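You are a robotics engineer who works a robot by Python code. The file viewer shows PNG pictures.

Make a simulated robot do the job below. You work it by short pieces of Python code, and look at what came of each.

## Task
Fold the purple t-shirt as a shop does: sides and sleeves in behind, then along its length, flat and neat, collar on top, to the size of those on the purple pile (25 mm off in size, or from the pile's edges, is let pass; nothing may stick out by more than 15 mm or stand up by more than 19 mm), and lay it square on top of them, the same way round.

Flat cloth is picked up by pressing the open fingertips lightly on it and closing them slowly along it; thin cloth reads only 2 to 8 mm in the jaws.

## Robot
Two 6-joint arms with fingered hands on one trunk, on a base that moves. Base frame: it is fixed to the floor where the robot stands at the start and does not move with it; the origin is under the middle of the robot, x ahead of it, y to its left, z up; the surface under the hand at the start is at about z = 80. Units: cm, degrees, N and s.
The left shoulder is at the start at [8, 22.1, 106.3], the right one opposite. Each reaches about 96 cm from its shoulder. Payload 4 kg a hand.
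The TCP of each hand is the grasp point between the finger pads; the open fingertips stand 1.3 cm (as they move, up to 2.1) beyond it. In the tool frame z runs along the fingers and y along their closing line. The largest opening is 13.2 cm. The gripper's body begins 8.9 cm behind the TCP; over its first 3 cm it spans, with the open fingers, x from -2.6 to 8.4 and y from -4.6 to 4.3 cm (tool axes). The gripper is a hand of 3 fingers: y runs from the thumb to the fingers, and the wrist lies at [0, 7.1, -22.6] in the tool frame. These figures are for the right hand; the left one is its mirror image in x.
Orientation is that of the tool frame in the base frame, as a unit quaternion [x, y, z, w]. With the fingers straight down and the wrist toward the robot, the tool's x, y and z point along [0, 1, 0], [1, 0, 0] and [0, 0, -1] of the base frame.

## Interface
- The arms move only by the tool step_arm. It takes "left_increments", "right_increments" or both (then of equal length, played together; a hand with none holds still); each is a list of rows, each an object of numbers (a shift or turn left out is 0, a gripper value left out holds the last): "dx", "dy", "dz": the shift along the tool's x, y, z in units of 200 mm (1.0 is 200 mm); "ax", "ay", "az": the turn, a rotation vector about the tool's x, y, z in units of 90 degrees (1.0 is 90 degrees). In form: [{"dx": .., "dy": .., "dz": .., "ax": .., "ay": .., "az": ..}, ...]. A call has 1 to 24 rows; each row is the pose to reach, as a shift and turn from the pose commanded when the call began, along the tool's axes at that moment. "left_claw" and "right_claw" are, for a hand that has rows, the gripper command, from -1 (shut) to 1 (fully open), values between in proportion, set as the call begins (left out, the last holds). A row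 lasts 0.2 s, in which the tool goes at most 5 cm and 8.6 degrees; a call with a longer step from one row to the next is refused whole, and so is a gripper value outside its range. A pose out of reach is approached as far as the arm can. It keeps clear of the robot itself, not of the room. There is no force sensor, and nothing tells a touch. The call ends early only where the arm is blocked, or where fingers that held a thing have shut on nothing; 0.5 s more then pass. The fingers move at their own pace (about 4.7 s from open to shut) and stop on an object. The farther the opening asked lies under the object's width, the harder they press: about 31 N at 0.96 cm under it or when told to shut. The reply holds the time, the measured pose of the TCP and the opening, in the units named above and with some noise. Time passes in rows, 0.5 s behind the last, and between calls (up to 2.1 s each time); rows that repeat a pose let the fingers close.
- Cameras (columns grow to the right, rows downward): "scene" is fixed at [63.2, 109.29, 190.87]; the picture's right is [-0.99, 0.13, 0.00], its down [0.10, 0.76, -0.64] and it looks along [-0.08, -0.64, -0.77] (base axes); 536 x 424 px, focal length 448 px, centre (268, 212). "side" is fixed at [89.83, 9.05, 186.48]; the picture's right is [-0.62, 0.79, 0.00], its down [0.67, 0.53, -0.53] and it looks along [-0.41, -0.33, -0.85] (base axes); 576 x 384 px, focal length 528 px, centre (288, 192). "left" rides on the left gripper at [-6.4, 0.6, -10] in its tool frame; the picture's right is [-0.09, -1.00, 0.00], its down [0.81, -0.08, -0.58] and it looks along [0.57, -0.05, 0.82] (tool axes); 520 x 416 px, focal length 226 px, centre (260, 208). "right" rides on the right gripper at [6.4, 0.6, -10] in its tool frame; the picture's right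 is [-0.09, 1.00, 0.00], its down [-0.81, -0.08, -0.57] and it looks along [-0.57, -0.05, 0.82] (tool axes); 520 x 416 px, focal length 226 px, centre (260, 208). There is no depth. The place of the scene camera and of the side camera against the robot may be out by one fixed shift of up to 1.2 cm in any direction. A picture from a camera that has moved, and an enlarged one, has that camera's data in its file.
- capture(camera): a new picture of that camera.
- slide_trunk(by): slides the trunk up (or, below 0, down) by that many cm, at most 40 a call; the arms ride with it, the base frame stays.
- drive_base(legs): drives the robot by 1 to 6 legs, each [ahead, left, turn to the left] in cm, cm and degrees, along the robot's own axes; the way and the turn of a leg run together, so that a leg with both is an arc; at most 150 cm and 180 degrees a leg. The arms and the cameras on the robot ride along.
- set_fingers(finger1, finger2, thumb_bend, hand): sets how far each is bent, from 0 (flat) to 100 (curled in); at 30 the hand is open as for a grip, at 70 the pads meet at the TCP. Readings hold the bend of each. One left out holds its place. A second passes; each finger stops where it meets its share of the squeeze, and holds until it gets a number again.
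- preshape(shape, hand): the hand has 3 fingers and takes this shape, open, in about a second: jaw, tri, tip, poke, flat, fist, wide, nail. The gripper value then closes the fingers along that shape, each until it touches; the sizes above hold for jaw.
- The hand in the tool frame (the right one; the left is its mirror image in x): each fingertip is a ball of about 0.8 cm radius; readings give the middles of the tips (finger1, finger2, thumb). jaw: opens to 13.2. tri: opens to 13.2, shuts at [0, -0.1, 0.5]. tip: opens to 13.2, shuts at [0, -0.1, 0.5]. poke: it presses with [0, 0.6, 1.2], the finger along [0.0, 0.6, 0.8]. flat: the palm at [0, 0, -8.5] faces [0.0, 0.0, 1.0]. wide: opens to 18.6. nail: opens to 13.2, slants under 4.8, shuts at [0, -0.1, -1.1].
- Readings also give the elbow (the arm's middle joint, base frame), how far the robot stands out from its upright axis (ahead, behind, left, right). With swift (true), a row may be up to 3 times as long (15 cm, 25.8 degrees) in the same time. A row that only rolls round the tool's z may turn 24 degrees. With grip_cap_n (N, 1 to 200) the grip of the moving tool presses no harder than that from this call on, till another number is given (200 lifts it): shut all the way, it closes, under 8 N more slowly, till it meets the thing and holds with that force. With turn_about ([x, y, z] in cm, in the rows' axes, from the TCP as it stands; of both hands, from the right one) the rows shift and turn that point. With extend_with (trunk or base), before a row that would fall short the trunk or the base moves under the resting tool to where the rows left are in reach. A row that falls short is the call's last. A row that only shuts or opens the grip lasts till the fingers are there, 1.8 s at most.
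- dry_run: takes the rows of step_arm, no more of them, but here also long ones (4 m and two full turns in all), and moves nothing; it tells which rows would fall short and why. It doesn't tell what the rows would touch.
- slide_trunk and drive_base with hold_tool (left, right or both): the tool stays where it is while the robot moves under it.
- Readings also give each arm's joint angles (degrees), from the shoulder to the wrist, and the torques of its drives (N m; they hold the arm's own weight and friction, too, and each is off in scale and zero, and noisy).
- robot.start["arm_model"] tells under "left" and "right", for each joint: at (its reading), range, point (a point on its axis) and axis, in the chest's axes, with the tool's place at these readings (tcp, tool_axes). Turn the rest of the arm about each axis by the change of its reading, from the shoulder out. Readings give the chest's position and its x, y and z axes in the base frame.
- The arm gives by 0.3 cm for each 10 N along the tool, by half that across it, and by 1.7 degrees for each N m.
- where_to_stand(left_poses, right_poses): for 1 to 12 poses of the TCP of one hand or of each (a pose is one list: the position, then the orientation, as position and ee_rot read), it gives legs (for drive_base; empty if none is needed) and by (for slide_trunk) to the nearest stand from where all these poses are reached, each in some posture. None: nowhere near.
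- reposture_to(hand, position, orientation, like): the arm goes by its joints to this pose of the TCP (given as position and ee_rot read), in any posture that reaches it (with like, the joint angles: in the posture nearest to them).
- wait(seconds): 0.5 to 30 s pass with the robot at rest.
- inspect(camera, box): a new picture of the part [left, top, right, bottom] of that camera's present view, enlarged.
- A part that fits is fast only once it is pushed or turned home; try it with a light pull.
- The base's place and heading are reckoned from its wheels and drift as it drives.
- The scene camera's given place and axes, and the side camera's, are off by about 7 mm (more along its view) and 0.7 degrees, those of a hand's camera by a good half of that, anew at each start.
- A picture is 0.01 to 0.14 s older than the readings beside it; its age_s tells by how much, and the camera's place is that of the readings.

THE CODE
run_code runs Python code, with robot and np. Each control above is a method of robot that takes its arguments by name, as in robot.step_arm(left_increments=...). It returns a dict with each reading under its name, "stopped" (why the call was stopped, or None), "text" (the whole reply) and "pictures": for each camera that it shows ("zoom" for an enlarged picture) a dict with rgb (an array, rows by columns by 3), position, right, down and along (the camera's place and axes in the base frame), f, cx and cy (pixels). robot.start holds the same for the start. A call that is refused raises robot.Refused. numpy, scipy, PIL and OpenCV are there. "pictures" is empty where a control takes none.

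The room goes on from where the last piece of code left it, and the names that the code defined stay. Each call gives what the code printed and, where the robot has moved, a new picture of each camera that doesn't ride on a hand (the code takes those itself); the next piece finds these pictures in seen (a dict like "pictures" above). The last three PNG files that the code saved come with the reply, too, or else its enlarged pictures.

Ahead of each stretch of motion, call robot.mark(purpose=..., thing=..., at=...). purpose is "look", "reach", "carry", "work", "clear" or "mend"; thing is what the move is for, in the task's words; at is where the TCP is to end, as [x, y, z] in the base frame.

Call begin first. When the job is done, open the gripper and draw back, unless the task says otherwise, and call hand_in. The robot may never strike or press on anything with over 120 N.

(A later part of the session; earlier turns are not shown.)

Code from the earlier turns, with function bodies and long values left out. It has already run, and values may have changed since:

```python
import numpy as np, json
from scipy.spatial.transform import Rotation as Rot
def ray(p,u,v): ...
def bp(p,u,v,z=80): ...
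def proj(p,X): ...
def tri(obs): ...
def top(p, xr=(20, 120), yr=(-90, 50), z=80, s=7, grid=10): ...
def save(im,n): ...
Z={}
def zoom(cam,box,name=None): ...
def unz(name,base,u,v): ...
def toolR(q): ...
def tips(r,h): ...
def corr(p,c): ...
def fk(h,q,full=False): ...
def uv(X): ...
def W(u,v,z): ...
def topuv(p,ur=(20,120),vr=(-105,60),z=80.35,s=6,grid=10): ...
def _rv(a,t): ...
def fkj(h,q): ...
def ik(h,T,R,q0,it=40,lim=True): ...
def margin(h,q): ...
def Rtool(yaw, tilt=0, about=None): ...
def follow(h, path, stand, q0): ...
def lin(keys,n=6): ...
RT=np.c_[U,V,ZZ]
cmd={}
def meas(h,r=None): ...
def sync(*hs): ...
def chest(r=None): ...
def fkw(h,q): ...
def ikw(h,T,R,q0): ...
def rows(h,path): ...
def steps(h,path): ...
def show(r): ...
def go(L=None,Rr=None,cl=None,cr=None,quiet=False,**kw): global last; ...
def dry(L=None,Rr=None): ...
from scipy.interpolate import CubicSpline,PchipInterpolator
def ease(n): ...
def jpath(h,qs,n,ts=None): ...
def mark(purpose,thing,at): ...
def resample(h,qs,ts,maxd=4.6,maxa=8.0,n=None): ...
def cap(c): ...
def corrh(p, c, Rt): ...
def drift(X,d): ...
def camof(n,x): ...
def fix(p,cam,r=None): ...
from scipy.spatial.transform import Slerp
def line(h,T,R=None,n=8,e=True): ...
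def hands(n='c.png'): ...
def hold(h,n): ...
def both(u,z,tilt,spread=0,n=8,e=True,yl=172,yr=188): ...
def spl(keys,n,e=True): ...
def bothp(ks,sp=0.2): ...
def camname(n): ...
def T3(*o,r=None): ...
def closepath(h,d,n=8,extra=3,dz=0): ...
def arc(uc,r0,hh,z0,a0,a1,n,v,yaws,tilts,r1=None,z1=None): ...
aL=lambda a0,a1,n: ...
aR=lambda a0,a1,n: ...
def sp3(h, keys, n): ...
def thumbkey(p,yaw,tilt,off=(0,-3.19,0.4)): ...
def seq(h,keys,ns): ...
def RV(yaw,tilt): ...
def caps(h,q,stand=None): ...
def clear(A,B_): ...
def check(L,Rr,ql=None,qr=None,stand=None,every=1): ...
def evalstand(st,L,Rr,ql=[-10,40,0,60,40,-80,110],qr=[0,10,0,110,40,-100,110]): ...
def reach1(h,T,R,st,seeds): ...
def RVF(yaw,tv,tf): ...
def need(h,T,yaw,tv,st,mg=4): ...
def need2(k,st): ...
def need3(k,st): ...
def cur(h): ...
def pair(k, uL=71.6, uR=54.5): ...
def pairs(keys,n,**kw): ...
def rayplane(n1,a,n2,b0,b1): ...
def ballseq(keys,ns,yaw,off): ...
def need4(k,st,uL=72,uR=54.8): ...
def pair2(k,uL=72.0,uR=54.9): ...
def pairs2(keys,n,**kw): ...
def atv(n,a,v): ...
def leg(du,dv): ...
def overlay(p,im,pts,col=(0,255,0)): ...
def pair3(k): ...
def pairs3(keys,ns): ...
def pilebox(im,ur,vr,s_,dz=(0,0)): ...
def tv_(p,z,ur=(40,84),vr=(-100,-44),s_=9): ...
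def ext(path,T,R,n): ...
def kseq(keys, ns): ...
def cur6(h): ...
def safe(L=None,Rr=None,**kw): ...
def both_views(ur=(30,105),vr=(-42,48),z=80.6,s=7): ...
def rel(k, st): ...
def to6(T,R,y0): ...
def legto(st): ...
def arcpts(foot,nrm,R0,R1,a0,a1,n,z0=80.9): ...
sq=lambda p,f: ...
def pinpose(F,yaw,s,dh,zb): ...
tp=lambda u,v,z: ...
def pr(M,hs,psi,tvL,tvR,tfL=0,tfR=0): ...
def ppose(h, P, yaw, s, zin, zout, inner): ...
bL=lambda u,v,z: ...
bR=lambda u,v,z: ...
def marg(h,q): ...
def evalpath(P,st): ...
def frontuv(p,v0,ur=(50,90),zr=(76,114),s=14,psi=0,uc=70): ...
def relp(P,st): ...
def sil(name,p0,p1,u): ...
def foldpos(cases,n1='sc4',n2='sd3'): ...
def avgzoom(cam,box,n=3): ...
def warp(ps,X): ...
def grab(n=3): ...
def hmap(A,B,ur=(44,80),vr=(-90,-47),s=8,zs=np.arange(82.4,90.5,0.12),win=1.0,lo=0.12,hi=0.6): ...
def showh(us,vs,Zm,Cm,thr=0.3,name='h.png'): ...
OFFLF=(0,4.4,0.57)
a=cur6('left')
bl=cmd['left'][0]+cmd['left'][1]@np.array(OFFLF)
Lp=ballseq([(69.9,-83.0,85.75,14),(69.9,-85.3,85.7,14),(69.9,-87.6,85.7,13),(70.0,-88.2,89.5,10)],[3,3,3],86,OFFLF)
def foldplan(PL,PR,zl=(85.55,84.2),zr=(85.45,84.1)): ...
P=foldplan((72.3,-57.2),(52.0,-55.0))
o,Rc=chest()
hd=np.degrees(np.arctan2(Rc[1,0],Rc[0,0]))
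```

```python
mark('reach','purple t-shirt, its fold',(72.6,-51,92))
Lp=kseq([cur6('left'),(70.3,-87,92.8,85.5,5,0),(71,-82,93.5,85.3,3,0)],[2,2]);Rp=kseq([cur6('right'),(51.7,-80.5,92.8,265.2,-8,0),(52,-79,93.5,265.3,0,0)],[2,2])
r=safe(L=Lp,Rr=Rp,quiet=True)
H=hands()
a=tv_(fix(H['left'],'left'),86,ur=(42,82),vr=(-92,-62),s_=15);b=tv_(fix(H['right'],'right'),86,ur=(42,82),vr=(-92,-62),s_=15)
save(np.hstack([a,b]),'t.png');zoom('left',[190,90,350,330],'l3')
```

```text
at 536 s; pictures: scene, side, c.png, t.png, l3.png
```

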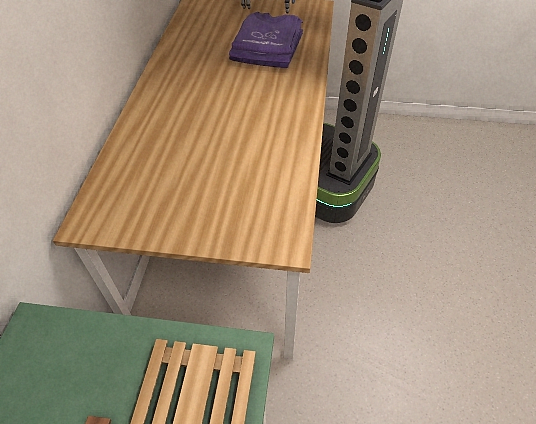

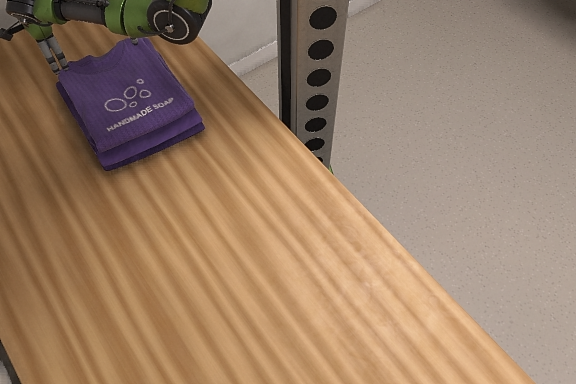

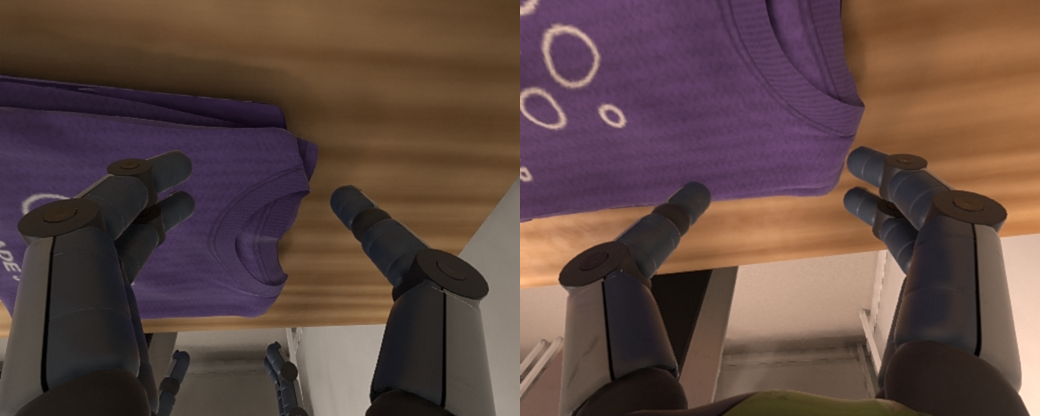

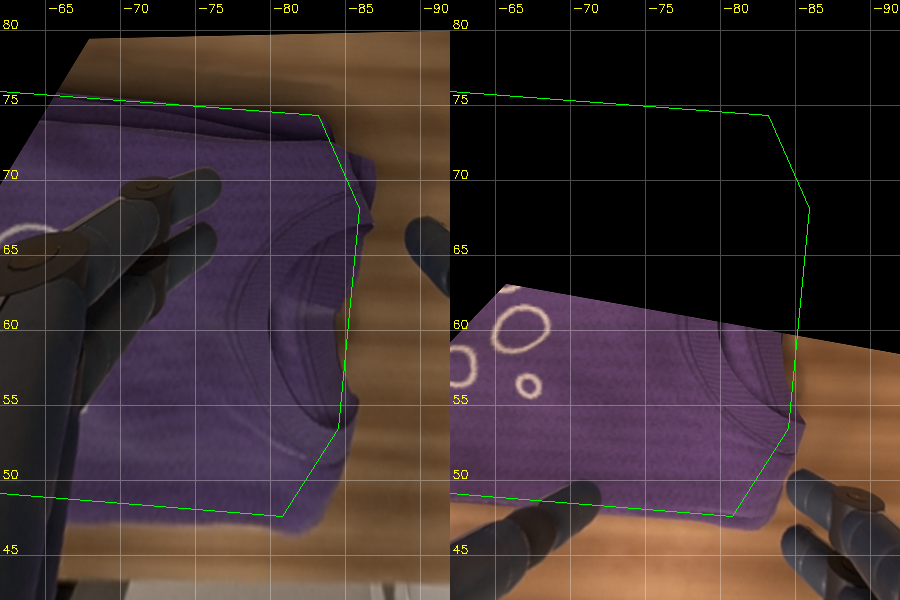

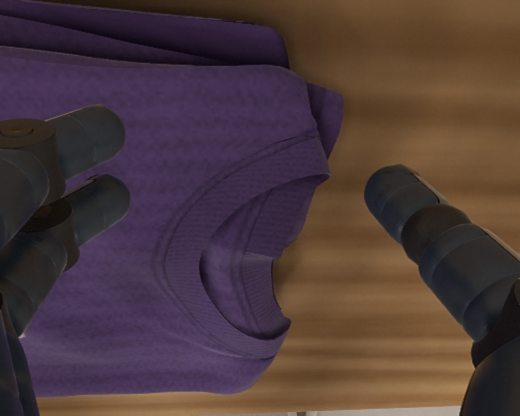

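```python
Lp=kseq([cur6('left'),(71.4,-74,93.3,85.3,6,0),(71.6,-64.8,92.3,85.3,10,0)],[3,4]);Rp=kseq([cur6('right'),(51.6,-71.5,93.3,265.3,6,0),(51.3,-63,92.3,265.3,10,0)],[3,4])
check(Lp,Rp,every=3)
r=safe(L=Lp,Rr=Rp,cl=-0.25,cr=-0.25,quiet=True)
if r is not None and not r['stopped']:
    last=robot.drive_base(legs=[leg(0.9,11.5)]);sync();show(last)
print(np.round(cur6('left'),1),np.round(cur6('right'),1))
H=hands()
a=tv_(fix(H['left'],'left'),83.0,ur=(42,82),vr=(-72,-42),s_=15);b=tv_(fix(H['right'],'right'),83.0,ur=(42,82),vr=(-72,-42),s_=15)
save(np.hstack([a,b]),'t.png')
```

```text
[ 71.2 -79.2  93.5] [-23.   8.  82.  34. -60. 125.] 0.0 [-16. -16. 108.  38. -95.  86.] 0.0 clr 6.2 elb [ 50. -45. 120.] [ 18. -76. 119.]
[ 71.5 -71.6  93.2] [-14.  -1.  91.  41. -64. 116.] 0.0 [-35. -17. 109.  32. -84. 102.] 0.0 clr 6.8 elb [ 46. -40. 119.] [ 17. -78. 119.]
[ 71.6 -64.8  92.3] [ -3.  -8.  95.  48. -69. 104.] 0.0 [-50. -14. 105.  27. -77. 115.] 0.0 clr 7.1 elb [ 43. -37. 119.] [ 19. -80. 119.]
t 540.3 stopped None chest [ 28.  -42.7 156.1] [16.12, -47.97, -41.1]
left [ 72.54 -53.4   92.23] err [0. 0. 0.] 0.0 gap 4.86 bend [55.0, 55.0, 56.0] tips [[-1.29, 3.24, 0.44], [1.3, 3.39, 0.52], [0.0, -3.38, 0.44]] 
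   q [-3.7, -8.1, 0.0, 95.9, 47.3, -68.7, 104.5] tq [-0.19, 6.98, -0.02, 6.99, 0.52, 0.3, 0.05]
right [ 52.24 -51.67  92.26] err [0. 0. 0.] 0.0 gap 4.94 bend [55.0, 55.0, 55.0] tips [[1.16, 3.21, 0.55], [-1.26, 3.16, 0.58], [0.02, -3.34, 0.42]] 
   q [-49.6, -14.5, 0.0, 105.6, 26.5, -76.5, 115.0] tq [0.42, 3.07, -0.02, 5.71, 0.28, 0.1, 0.09]
[ 72.5 -53.4  92.2  85.3   9.8   0.2] [ 52.2 -51.7  92.3 265.    9.9   0.1]
at 540 s; pictures: scene, side, c.png, t.png
```

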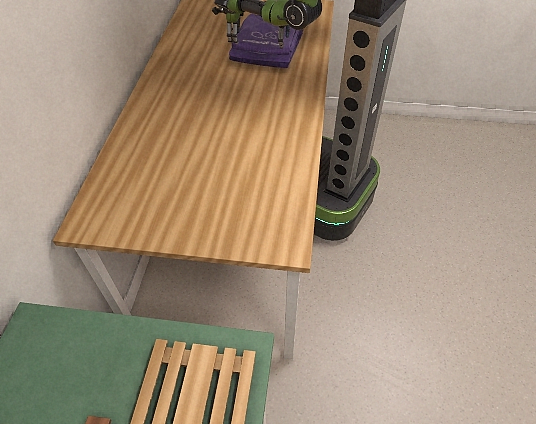

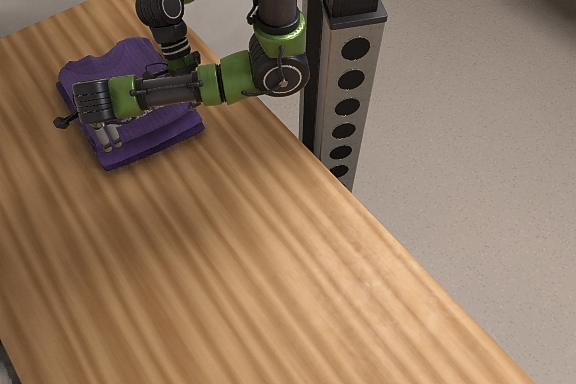

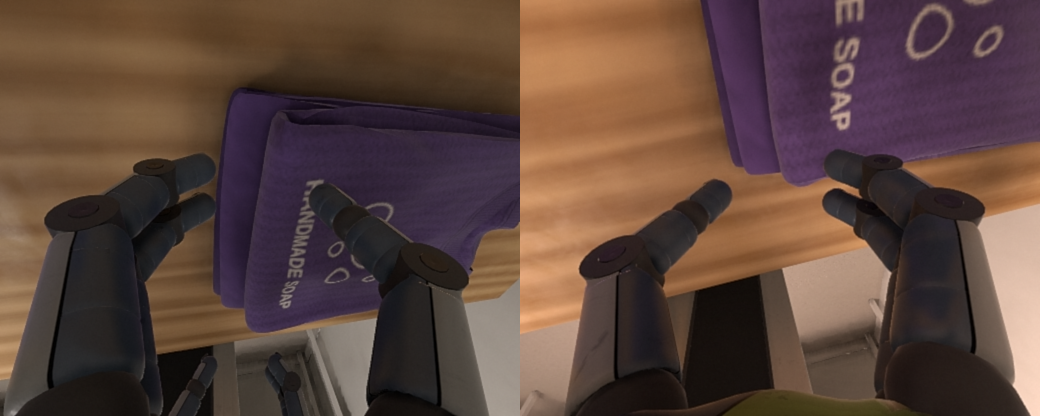

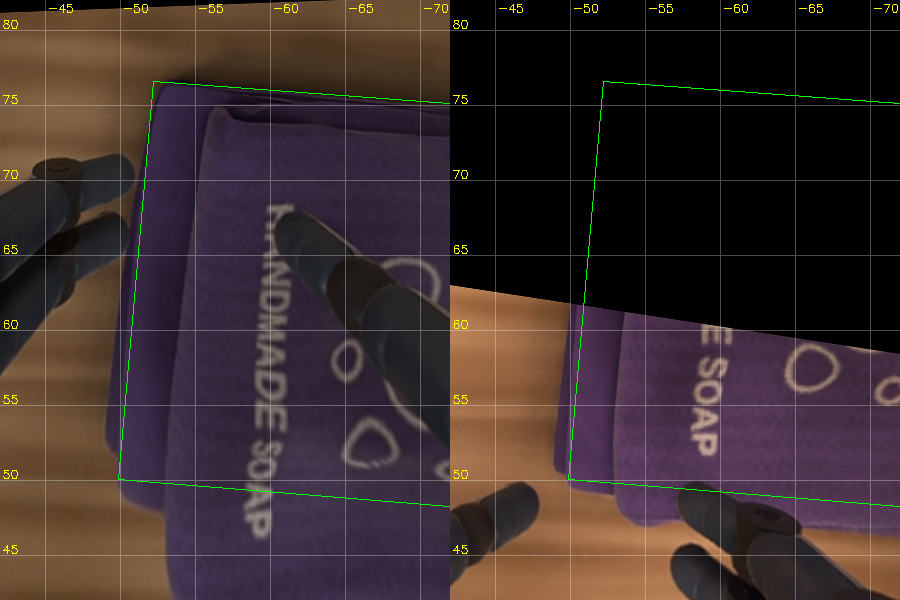

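```python
zoom('left',[200,70,360,200],'l3');zoom('left',[200,240,330,345],'l4');zoom('right',[180,80,360,220],'r3')
```

```text
at 540 s; pictures: l3.png, l4.png, r3.png
```

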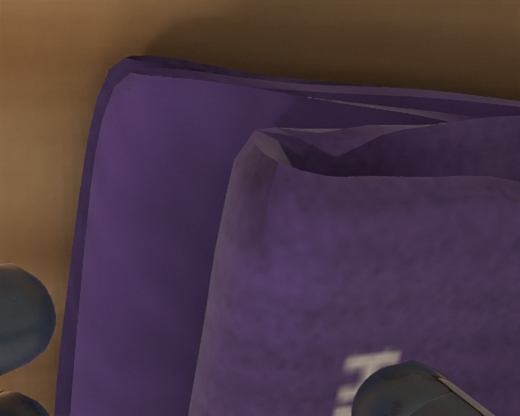

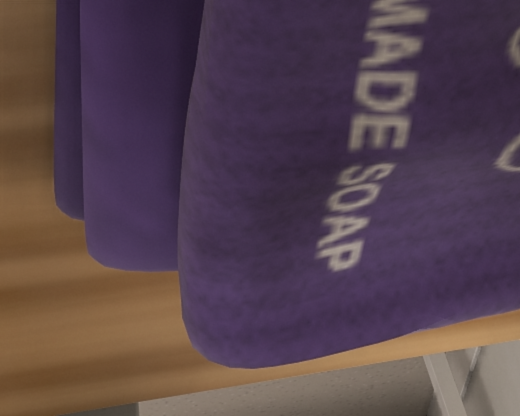

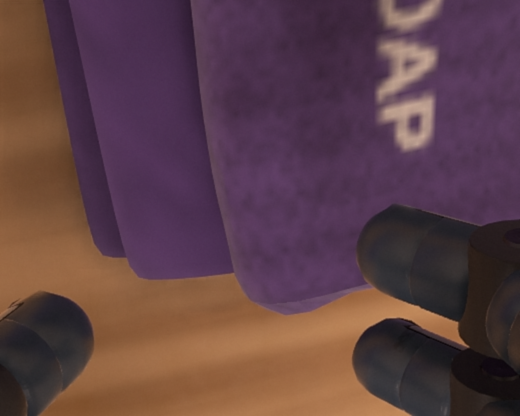

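```python
print('pile near corner',T3(('l4',95,262),('r3',137,274)),'low',T3(('l4',62,214),('r3',101,254)))
print('P',T3(('l4',318,257),('r3',379,124)),'O',T3(('l4',360,200),('r3',402,15)))
print('fold near top',T3(('l4',235,367),('r3',275,303)))
def rv(name,a,zs):
    o,d=ray(fix(Z[name],camname(name)),*a);o=RT.T@o;d=RT.T@d
    return [tuple(np.round(o+d*(z-o[2])/d[2],1).tolist()) for z in zs]
print('far apex',rv('l3',(205,320),(85,86,87)),rv('l3',(232,165),(85,86,87)))
print('far top corner',rv('l3',(292,168),(86.5,87.3,88)))
print('pile far edge',rv('l3',(80,300),(82.5,83,83.5)),rv('l3',(125,74),(82.5,83,83.5)))
print('near apex',rv('r3',(210,150),(85,86,87)),rv('r3',(228,250),(85,86,87)))
print('pile near edge',rv('r3',(95,130),(82.5,83,83.5)))
zoom('scene',[222,20,312,75],'sc4')
```

```text
pile near corner (array([ 50.01, -49.96,  83.55]), array([0.06, 0.06])) low (array([ 50.11, -48.86,  81.53]), array([0.06, 0.06]))
P (array([ 53.79, -56.83,  86.85]), array([0.11, 0.11])) O (array([ 55.96, -57.84,  86.5 ]), array([0.32, 0.32]))
fold near top (array([ 50.3 , -53.8 ,  87.96]), array([0.42, 0.42]))
far apex [(70.8, -54.8, 85.0), (71.3, -54.7, 86.0), (71.8, -54.5, 87.0)] [(74.7, -55.4, 85.0), (75.0, -55.2, 86.0), (75.2, -54.9, 87.0)]
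far top corner [(75.0, -56.4, 86.5), (75.2, -56.1, 87.3), (75.4, -55.9, 88.0)]
pile far edge [(70.5, -51.7, 82.5), (70.7, -51.7, 83.0), (70.9, -51.7, 83.5)] [(76.3, -53.2, 82.5), (76.4, -53.2, 83.0), (76.4, -53.1, 83.5)]
near apex [(53.6, -52.8, 85.0), (53.9, -52.7, 86.0), (54.1, -52.6, 87.0)] [(50.7, -52.7, 85.0), (51.2, -52.6, 86.0), (51.6, -52.5, 87.0)]
pile near edge [(54.2, -49.8, 82.5), (54.3, -49.9, 83.0), (54.4, -49.9, 83.5)]
at 540 s; pictures: sc4.png
```

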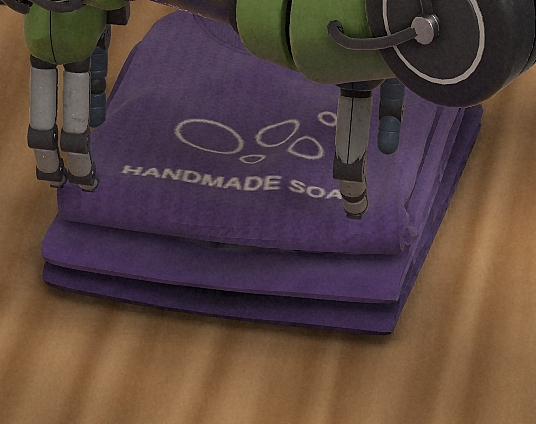

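```python
PL=(72.4,-58.0);PR=(52.7,-55.7);ZL=(85.6,84.4);ZR=(85.5,84.4)
tl=ppose('left',PL,85.3,6.65,*ZL,'t');tr=ppose('right',PR,265.3,6.55,*ZR,'f')
def press(h,t,ks,ns):
    T0,R0=cmd[h];k=np.array([T0-t[0]]+ks,float);ts=np.r_[0,np.cumsum(ns)];f=PchipInterpolator(ts,k);sl=Slerp([0,ns[0],ts[-1]],Rot.from_matrix([R0,t[1],t[1]]))
    return [(t[0]+f(i),sl(i).as_matrix()) for i in range(1,ts[-1]+1)]
from scipy.spatial.transform import Slerp
Lp=press('left',tl,[(0.17,2.1,3.3),(0.15,1.8,1.9),(0.05,0.7,0.6),(0,0,0)],[3,2,3,2]);Rp=press('right',tr,[(0.17,2.0,2.9),(0.14,1.7,1.7),(0.05,0.7,0.55),(0,0,0)],[3,2,3,2])
check(Lp,Rp,every=3)
mark('reach','purple t-shirt, its fold',tl[0])
r=safe(L=Lp,Rr=Rp)
H=hands()
zoom('left',[160,70,380,250],'l3');zoom('right',[160,70,380,250],'r3')
```

```text
[ 72.7 -52.9  90.9] [ -3.  -7.  93.  48. -68. 102.] 0.0 [-50. -13. 101.  27. -74. 115.] 0.0 clr 6.8 elb [ 44. -26. 119.] [ 21. -68. 119.]
[ 72.8 -52.6  88. ] [ -2.  -6.  86.  50. -66.  98.] 0.0 [-51. -11.  94.  27. -71. 113.] 0.0 clr 6.5 elb [ 45. -26. 118.] [ 22. -67. 119.]
[ 72.8 -53.5  86.4] [ -3.  -5.  82.  51. -63.  97.] 0.0 [-49. -11.  92.  28. -69. 111.] 0.0 clr 6.5 elb [ 45. -27. 119.] [ 22. -67. 119.]
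[ 72.7 -54.6  85.4] [ -5.  -4.  79.  51. -61.  96.] 0.0 [-48. -11.  91.  28. -69. 108.] 0.0 clr 6.5 elb [ 46. -27. 119.] [ 22. -67. 119.]
t 542.9 stopped None chest [ 28.  -42.4 156.1] [16.12, -47.97, -41.1]
left [ 72.7  -54.49  85.56] err [0.02 0.13 0.12] 0.3 gap 4.84 bend [55.0, 55.0, 55.0] tips [[-1.29, 3.24, 0.44], [1.3, 3.39, 0.52], [-0.02, -3.26, 0.39]] 
   q [-5.3, -4.0, 0.0, 80.3, 51.1, -60.5, 96.7] tq [-0.3, 7.4, 0.03, 4.96, 0.64, 0.27, -0.02]
right [ 53.03 -52.26  85.59] err [0.06 0.18 0.19] 0.3 gap 4.94 bend [55.0, 56.0, 55.0] tips [[1.16, 3.21, 0.55], [-1.26, 3.16, 0.58], [0.02, -3.34, 0.42]] 
   q [-47.8, -11.3, 0.0, 91.6, 28.0, -68.7, 108.7] tq [-0.05, 1.3, -0.41, 3.79, 0.13, -0.3, 0.32]
at 543 s; pictures: scene, side, c.png, l3.png, r3.png
```

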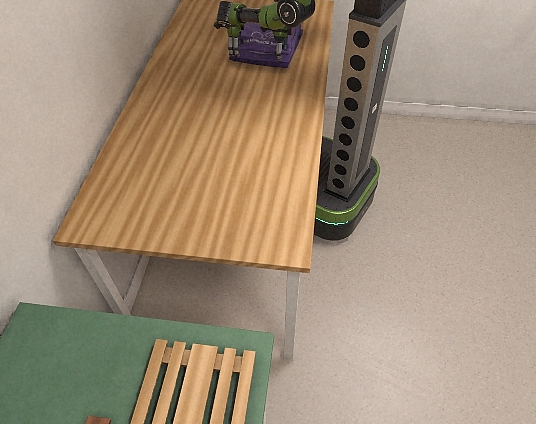

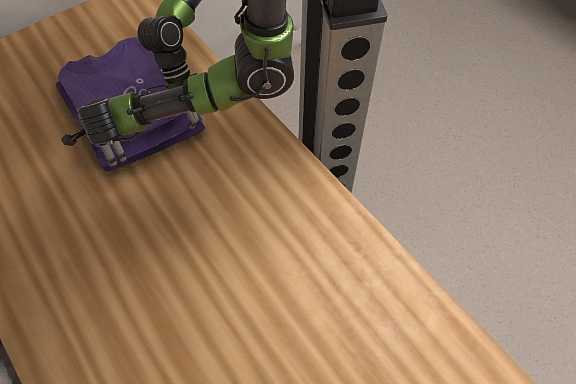

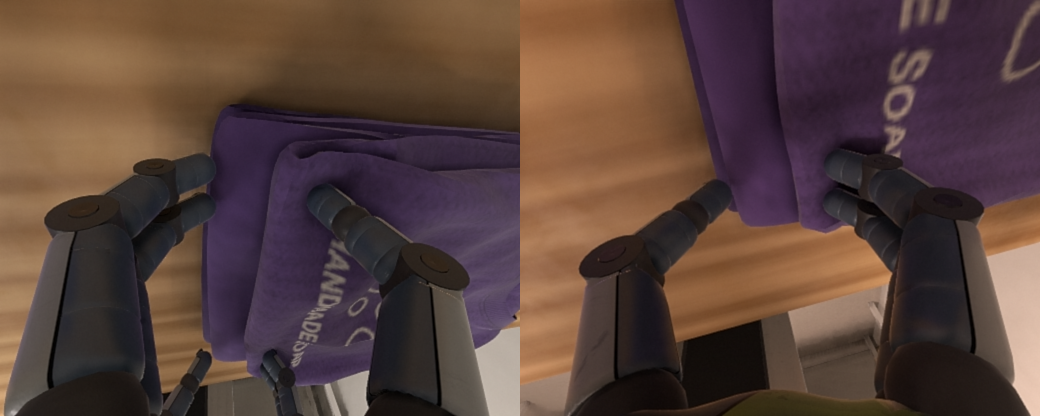

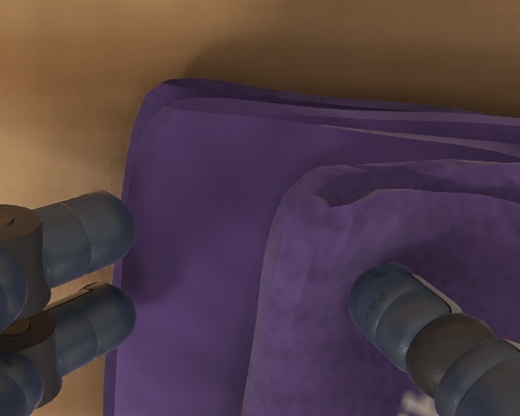

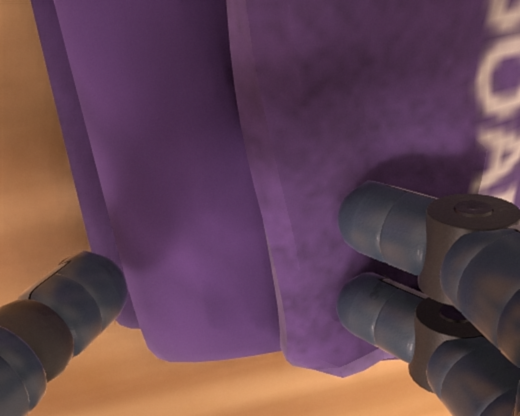

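```python
ZL=(85.65,85.1);ZR=(85.55,85.0)
mark('work','purple t-shirt, pinch its fold',(72.5,-56.8,86))
r=safe(L=[ppose('left',PL,85.3,6.65,*ZL,'t')],Rr=[ppose('right',PR,265.3,6.55,*ZR,'f')],quiet=True)
ss=[max(2.5,6.6-0.52*(i+1)) for i in range(12)]
Lp=[ppose('left',PL,85.3,s,np.interp(s,[2.5,3.6],[85.85,ZL[0]]),ZL[1]-0.1,'t') for s in ss];Rp=[ppose('right',PR,265.3,s,np.interp(s,[2.5,3.6],[85.75,ZR[0]]),ZR[1]-0.1,'f') for s in ss]
check(Lp,Rp,every=4)
r=safe(L=Lp,Rr=Rp,cl=-1,cr=-1)
H=hands()
zoom('left',[160,90,380,270],'l3');zoom('right',[160,90,380,270],'r3')
```

```text
[ 72.7 -54.9  85.8] [ -8.  -3.  80.  45. -60. 103.] 0.0 [-44. -12.  92.  32. -69. 104.] 0.0 clr 6.5 elb [ 46. -27. 119.] [ 21. -67. 119.]
[ 72.6 -55.9  85.8] [ -8.  -2.  79.  49. -59. 100.] 0.0 [-45. -12.  92.  28. -70. 106.] 0.0 clr 6.5 elb [ 47. -28. 119.] [ 21. -67. 119.]
[ 72.5 -56.6  85.8] [ -4.  -3.  77.  62. -60.  89.] 0.0 [-52.  -9.  90.  16. -72. 117.] 0.0 clr 6.6 elb [ 46. -27. 119.] [ 23. -67. 118.]
[ 72.5 -56.6  85.8] [ -4.  -3.  77.  62. -60.  89.] 0.0 [-52.  -9.  90.  16. -72. 117.] 0.0 clr 6.6 elb [ 46. -27. 119.] [ 23. -67. 118.]
t 547.0 stopped None chest [ 28.  -42.5 156.1] [16.12, -47.98, -41.2]
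left [ 72.55 -56.65  85.99] err [ 0.04 -0.01  0.15] 0.3 gap 0.0 bend [71.0, 71.0, 69.0] tips [[-1.18, 0.42, 0.56], [1.21, 0.53, 0.5], [0.01, -1.19, 0.38]] 
   q [-4.0, -3.6, 0.0, 77.5, 61.7, -59.9, 89.1] tq [0.8, 6.31, -0.22, 4.73, 0.05, 0.06, 0.0]
right [ 52.84 -54.34  85.93] err [0.03 0.06 0.17] 0.4 gap 0.0 bend [70.0, 70.0, 69.0] tips [[1.22, 0.69, 0.76], [-1.21, 0.66, 0.55], [0.07, -1.09, 0.41]] 
   q [-52.7, -9.4, 0.0, 90.5, 15.4, -72.5, 117.5] tq [0.53, 2.99, -0.05, 3.91, 0.6, 0.38, 0.12]
at 547 s; pictures: scene, side, c.png, l3.png, r3.png
```

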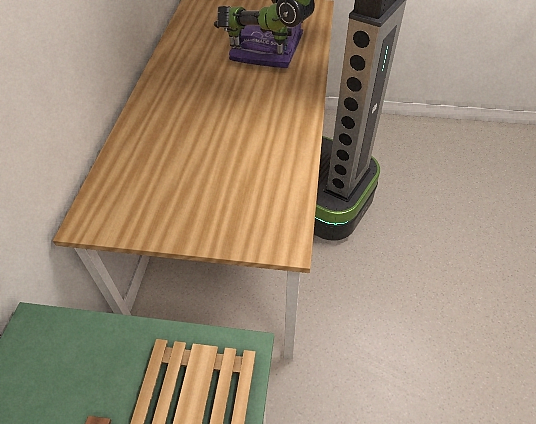

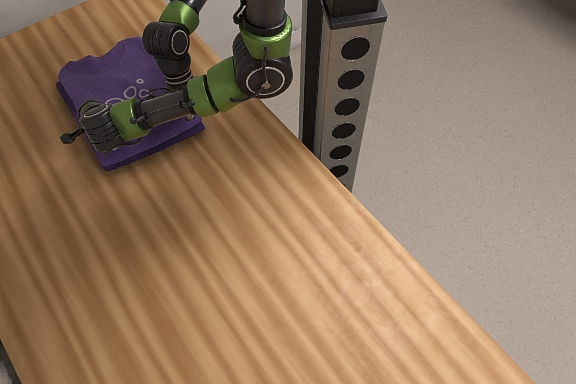

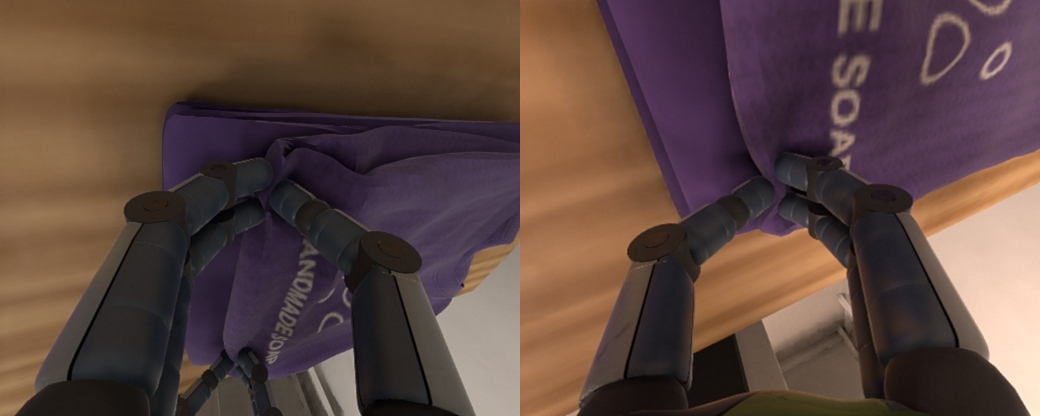

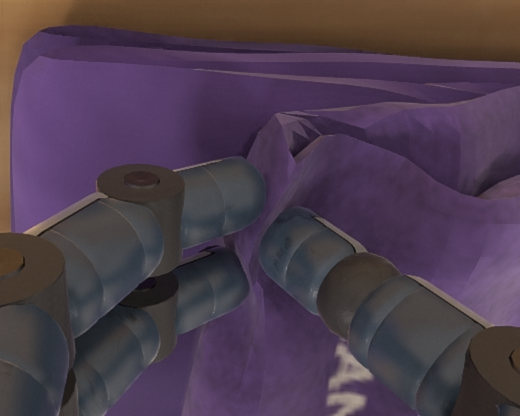

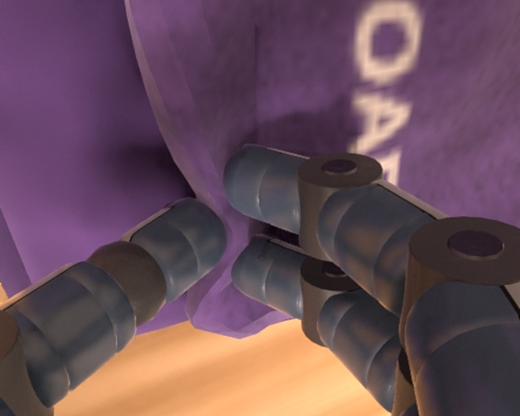

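```python
mark('work','purple t-shirt, draw its fold to the pile\'s edge',(72.8,-53.5,86.6))
TL,RL=cmd['left'];TR,RR=cmd['right']
dl=np.array([0.4,3.2,0]);dr=np.array([0.2,3.0,0])
fr=[0.0,0.12,0.32,0.55,0.75,0.9,1.0];zz=[0.5,0.75,0.8,0.8,0.8,0.8,0.8]
Lp=[(TL+dl*f+np.array([0,0,z]),RL) for f,z in zip(fr,zz)];Rp=[(TR+dr*f+np.array([0,0,z]),RR) for f,z in zip(fr,zz)]
zoom('side',[45,30,170,105],'sd0')
r=safe(L=Lp,Rr=Rp)
H=hands()
zoom('scene',[222,5,312,75],'sc4');zoom('side',[45,30,170,105],'sd4');save(np.vstack([Z['sd0']['rgb'],Z['sd4']['rgb']]),'t.png');save(np.hstack([H['left']['rgb'],H['right']['rgb']]),'c.png');save(Z['sc4']['rgb'],'sc4.png')
```

```text
t 549.2 stopped None chest [ 28.1 -42.5 156.1] [16.12, -47.97, -41.1]
left [ 72.86 -53.34  86.69] err [-0.05  0.11  0.05] 0.2 gap 0.0 bend [72.0, 72.0, 69.0] tips [[-1.26, 0.23, 0.45], [1.28, 0.38, 0.54], [-0.03, -0.88, 0.32]] 
   q [1.2, -6.0, 0.0, 81.3, 60.7, -65.1, 87.8] tq [1.04, 7.33, 0.38, 6.88, 0.46, 0.21, -0.01]
right [ 53.07 -51.26  86.6 ] err [0.06 0.14 0.04] 0.3 gap 0.0 bend [71.0, 71.0, 69.0] tips [[1.23, 0.54, 0.58], [-1.21, 0.66, 0.55], [0.03, -0.85, 0.26]] 
   q [-57.3, -7.2, 0.0, 89.7, 14.6, -72.5, 122.5] tq [-0.42, 4.96, -0.68, 4.89, 0.35, 0.04, 0.34]
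at 549 s; pictures: scene, side, t.png, c.png, sc4.png
```

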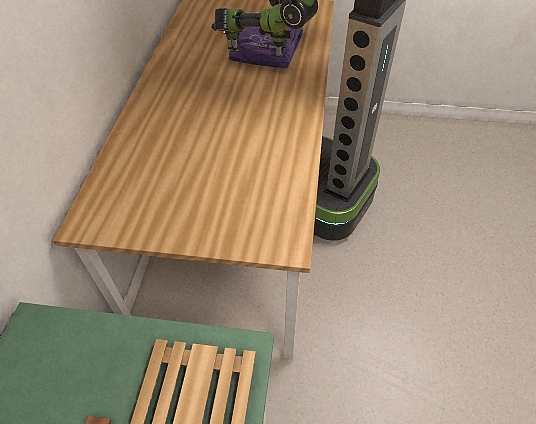

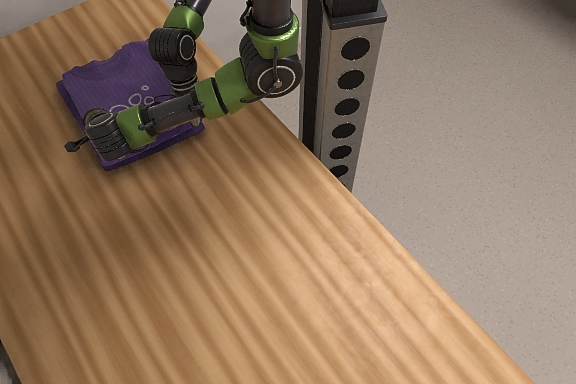

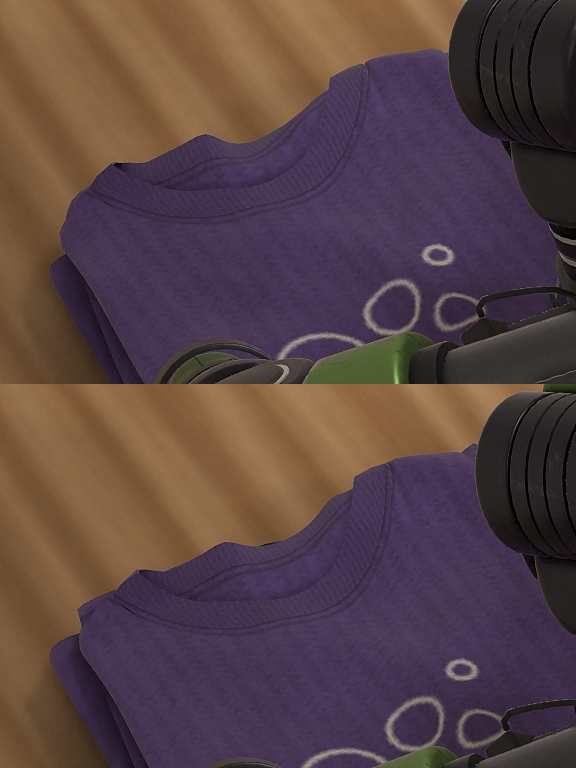

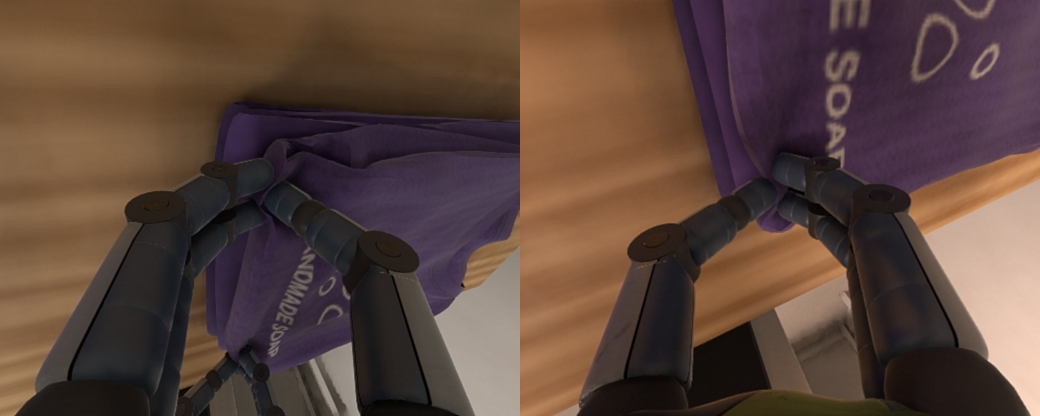

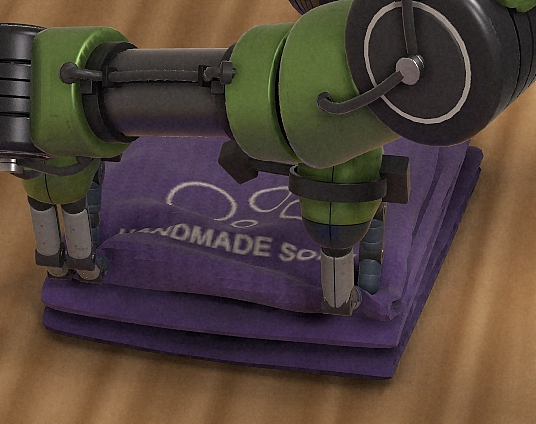

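```python
for nm,a0,a1,z in [('far tip',(114,163),(138,186),86.3),('near base',(366,63),(390,79),86.3),('small circ',(438,255),(462,286),86.8),('front collar',(215,222),(240,252),86.3)]:
    print(nm,rv('sd0',a0,[z]),rv('sd4',a1,[z]))
print('far hem corner',rv('sd4',(78,227),[84.5,85,85.5]),'far shoulder',rv('sd4',(85,243),[86,86.5]),'near hem?',rv('sd4',(472,61),[85,85.5,86]),'near sh',rv('sd4',(462,70),[86,86.5]))
a=tv_(fix(H['left'],'left'),85.2,ur=(42,82),vr=(-72,-42),s_=15);b=tv_(fix(H['right'],'right'),85.2,ur=(42,82),vr=(-72,-42),s_=15)
save(np.hstack([a,b]),'t.png');zoom('left',[190,90,520,380],'l3')
```

```text
far tip [(68.4, -85.7, 86.3)] [(68.1, -83.1, 86.3)]
near base [(52.9, -84.2, 86.3)] [(52.4, -82.2, 86.3)]
small circ [(57.2, -67.6, 86.8)] [(57.3, -64.7, 86.8)]
front collar [(65.9, -77.9, 86.3)] [(65.8, -75.0, 86.3)]
far hem corner [(72.0, -84.3, 84.5), (72.1, -83.7, 85.0), (72.1, -83.1, 85.5)] far shoulder [(72.4, -81.2, 86.0), (72.5, -80.6, 86.5)] near hem? [(47.3, -82.0, 85.0), (47.5, -81.5, 85.5), (47.7, -80.9, 86.0)] near sh [(48.5, -80.6, 86.0), (48.7, -80.0, 86.5)]
at 549 s; pictures: t.png, l3.png
```

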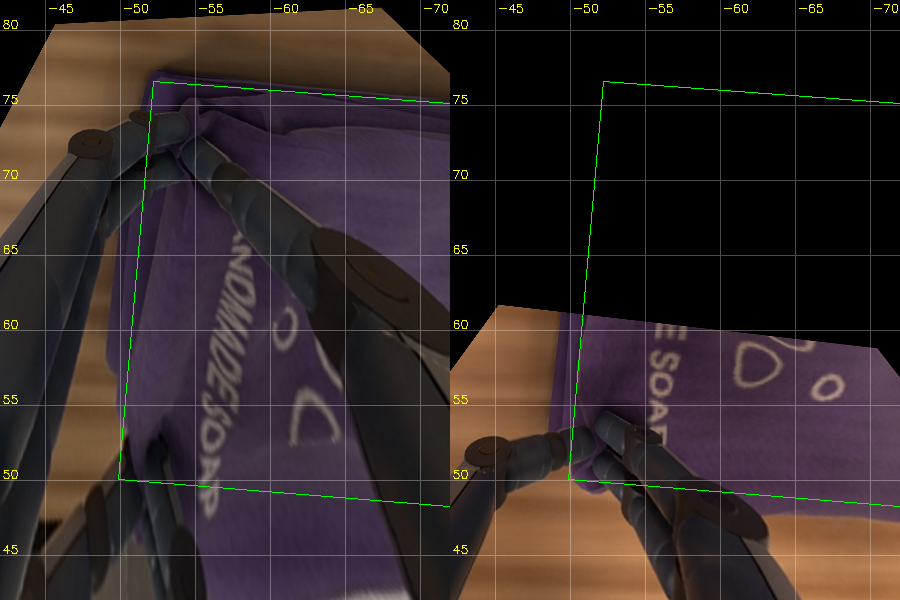

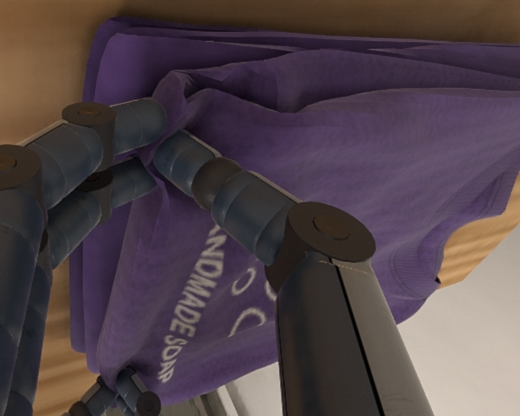

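```python
TL,RL=cmd['left'];TR,RR=cmd['right']
r=safe(L=line('left',TL+np.array([0.3,0.8,0]),RL,2),Rr=line('right',TR+np.array([0,0.5,0]),RR,2),quiet=True)
mark('clear','purple t-shirt',(73,-52,92))
a=cur6('left');b=cur6('right')
Lp=kseq([a,(a[0],a[1]+0.3,a[2]+0.6,*a[3:]),(a[0],a[1]+0.3,a[2]+2.5,a[3],a[4]-3,0),(a[0]-0.3,a[1]-1,92.5,85.3,10,0)],[2,2,3])
Rp=kseq([b,(b[0],b[1]+0.3,b[2]+0.6,*b[3:]),(b[0],b[1]+0.3,b[2]+2.5,b[3],b[4]-3,0),(b[0]-0.3,b[1]-1,92.5,265.3,10,0)],[2,2,3])
check(Lp,Rp,every=3)
r=safe(L=Lp,Rr=Rp,cl=0.1,cr=0.1)
H=hands()
a=tv_(fix(H['left'],'left'),85.5,ur=(42,82),vr=(-72,-42),s_=15);b=tv_(fix(H['right'],'right'),85.5,ur=(42,82),vr=(-72,-42),s_=15)
save(np.hstack([a,b]),'t.png');zoom('scene',[222,5,312,75],'sc4')
```

```text
[ 73.2 -52.4  86.8] [  3.  -6.  81.  60. -67.  87.] 0.0 [-58.  -7.  89.  15. -73. 123.] 0.0 clr 5.9 elb [ 45. -26. 118.] [ 25. -66. 118.]
[ 73.2 -52.3  89.1] [  1.  -7.  88.  55. -67.  93.] 0.0 [-57.  -9.  96.  17. -74. 122.] 0.0 clr 6.6 elb [ 44. -26. 118.] [ 23. -67. 119.]
[ 72.9 -53.6  92.5] [ -4.  -7.  95.  48. -69. 105.] 0.0 [-48. -14. 105.  27. -78. 114.] 0.0 clr 7.0 elb [ 44. -26. 118.] [ 20. -68. 119.]
t 552.1 stopped None chest [ 28.  -42.5 156.1] [16.12, -47.97, -41.1]
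left [ 72.95 -53.53  92.52] err [0.04 0.11 0.02] 0.1 gap 7.28 bend [48.0, 48.0, 48.0] tips [[-1.17, 4.51, 0.5], [1.16, 4.47, 0.48], [-0.01, -4.58, 0.39]] 
   q [-3.5, -7.4, 0.0, 95.6, 47.6, -69.3, 104.6] tq [-0.38, 6.99, 0.31, 6.84, 0.52, 0.19, 0.09]
right [ 52.68 -51.82  92.51] err [-0.02  0.09  0.01] 0.2 gap 7.28 bend [48.0, 48.0, 48.0] tips [[1.2, 4.37, 0.53], [-1.26, 4.48, 0.39], [-0.03, -4.57, 0.4]] 
   q [-48.7, -13.9, 0.0, 105.5, 26.8, -77.8, 114.1] tq [0.05, 2.69, 0.22, 5.75, 0.36, -0.01, 0.16]
at 552 s; pictures: scene, side, c.png, t.png, sc4.png
```

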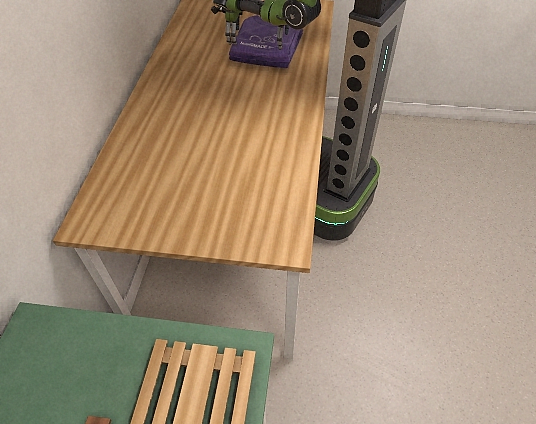

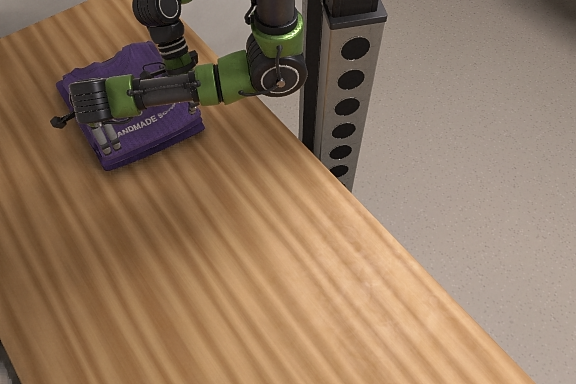

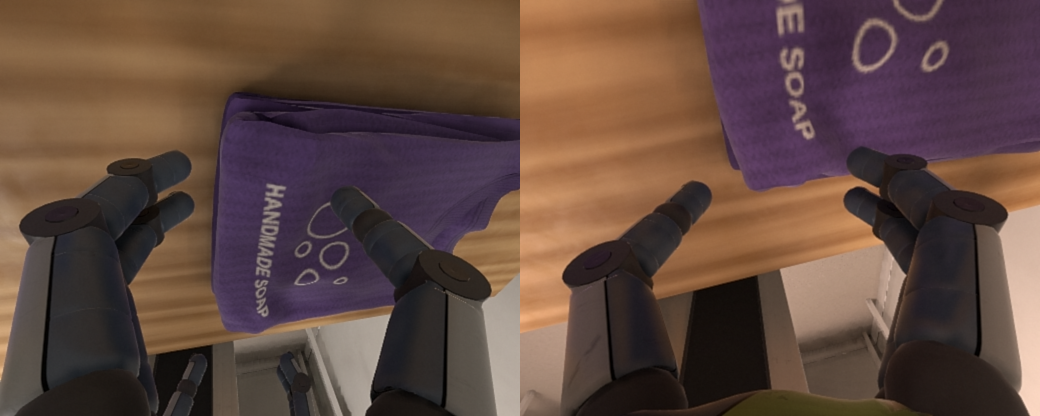

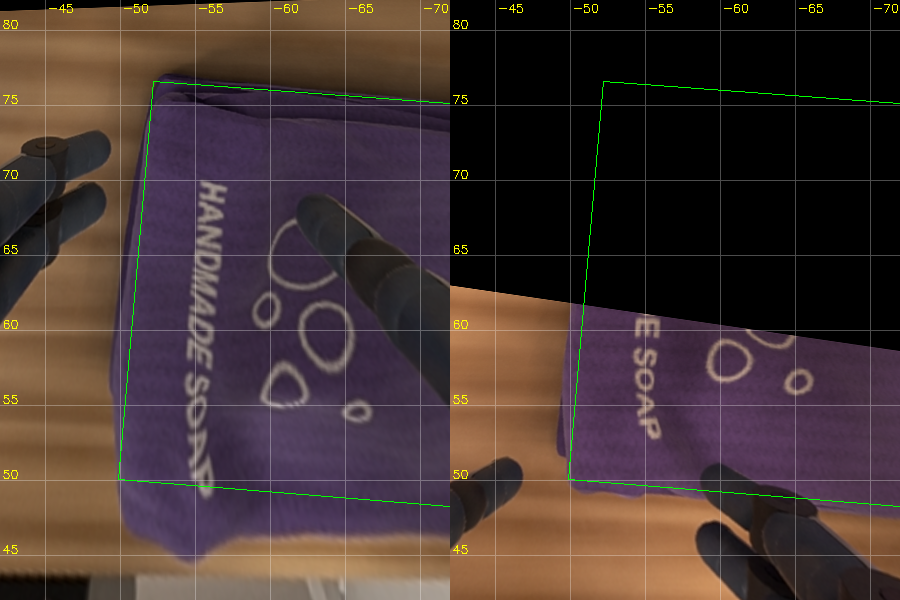

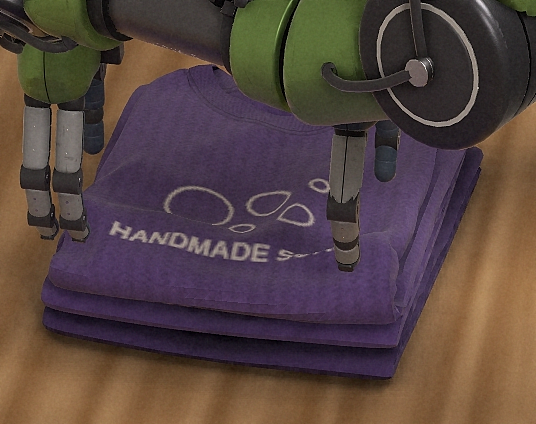

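```python
mark('reach','purple t-shirt, both shoulders',(70.3,-80.5,92))
last=robot.drive_base(legs=[leg(-0.9,-11.5)]);sync();show(last)
Lp=kseq([cur6('left'),(71.2,-73,93,85.3,4,0),(70.3,-80.5,92,85.3,0,0)],[3,4]);Rp=kseq([cur6('right'),(51.6,-71,93,265.3,2,0),(51.2,-78.5,92,265.3,-4,0)],[3,4])
check(Lp,Rp,every=3)
r=safe(L=Lp,Rr=Rp)
H=hands()
a=tv_(fix(H['left'],'left'),86,ur=(42,82),vr=(-92,-62),s_=15);b=tv_(fix(H['right'],'right'),86,ur=(42,82),vr=(-92,-62),s_=15)
save(np.hstack([a,b]),'t.png')
A,B=grab();us,vs,Zm,Cm,C=hmap(A,B,zs=np.arange(84.6,89.6,0.12));showh(us,vs,Zm,Cm);save(np.hstack([H['left']['rgb'],H['right']['rgb']]),'c.png');save(np.hstack([a,b]),'t.png')
```

```text
t 554.2 stopped None chest [ 27.  -54.  156.1] [12.39, -59.21, -40.9]
left [ 71.86 -65.12  92.54] err [0. 0. 0.] 0.0 gap 7.25 bend [48.0, 48.0, 48.0] tips [[-1.2, 4.41, 0.41], [1.16, 4.47, 0.48], [-0.01, -4.58, 0.39]] 
   q [-3.5, -7.5, 0.0, 95.7, 47.6, -69.3, 104.6] tq [0.28, 7.7, 0.09, 6.42, 0.63, 0.26, -0.02]
right [ 51.65 -63.36  92.54] err [0. 0. 0.] 0.0 gap 7.28 bend [48.0, 48.0, 48.0] tips [[1.2, 4.37, 0.53], [-1.26, 4.48, 0.39], [-0.03, -4.57, 0.4]] 
   q [-48.8, -13.9, 0.0, 105.5, 26.7, -77.8, 114.3] tq [0.42, 3.42, 0.07, 5.9, 0.26, -0.04, 0.0]
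[ 71.6 -68.   92.8] [ -9.  -5.  94.  43. -67. 111.] 0.0 [-41. -16. 107.  31. -81. 107.] 0.0 clr 6.8 elb [ 44. -38. 118.] [ 18. -79. 119.]
[ 71.  -75.1  92.9] [-20.   4.  86.  34. -63. 123.] 0.0 [-20. -17. 107.  40. -91.  89.] 0.0 clr 6.2 elb [ 48. -42. 119.] [ 17. -77. 119.]
[ 70.3 -80.5  92. ] [-26.  11.  76.  30. -59. 129.] 0.0 [  -6.  -15.  103.   43. -100.   78.] 0.0 clr 5.9 elb [ 50. -46. 120.] [ 19. -75. 119.]
t 556.6 stopped None chest [ 27.1 -54.3 156.1] [12.38, -59.21, -40.9]
left [ 70.26 -80.69  91.94] err [-0.04 -0.19 -0.06] 0.3 gap 7.25 bend [48.0, 48.0, 48.0] tips [[-1.2, 4.41, 0.41], [1.16, 4.47, 0.48], [-0.01, -4.58, 0.39]] 
   q [-26.7, 10.6, 0.0, 76.8, 29.6, -59.0, 129.3] tq [0.64, 12.72, -0.37, 7.25, 0.31, 0.35, 0.07]
right [ 51.16 -78.67  91.96] err [-0.04 -0.17 -0.04] 0.1 gap 7.28 bend [48.0, 48.0, 48.0] tips [[1.2, 4.37, 0.53], [-1.26, 4.48, 0.39], [-0.03, -4.57, 0.4]] 
   q [-6.1, -15.0, 0.0, 103.2, 42.7, -99.6, 77.6] tq [-0.54, 2.81, 0.12, 4.95, 0.38, -0.17, 0.3]
at 557 s; pictures: scene, side, h.png, c.png, t.png
```

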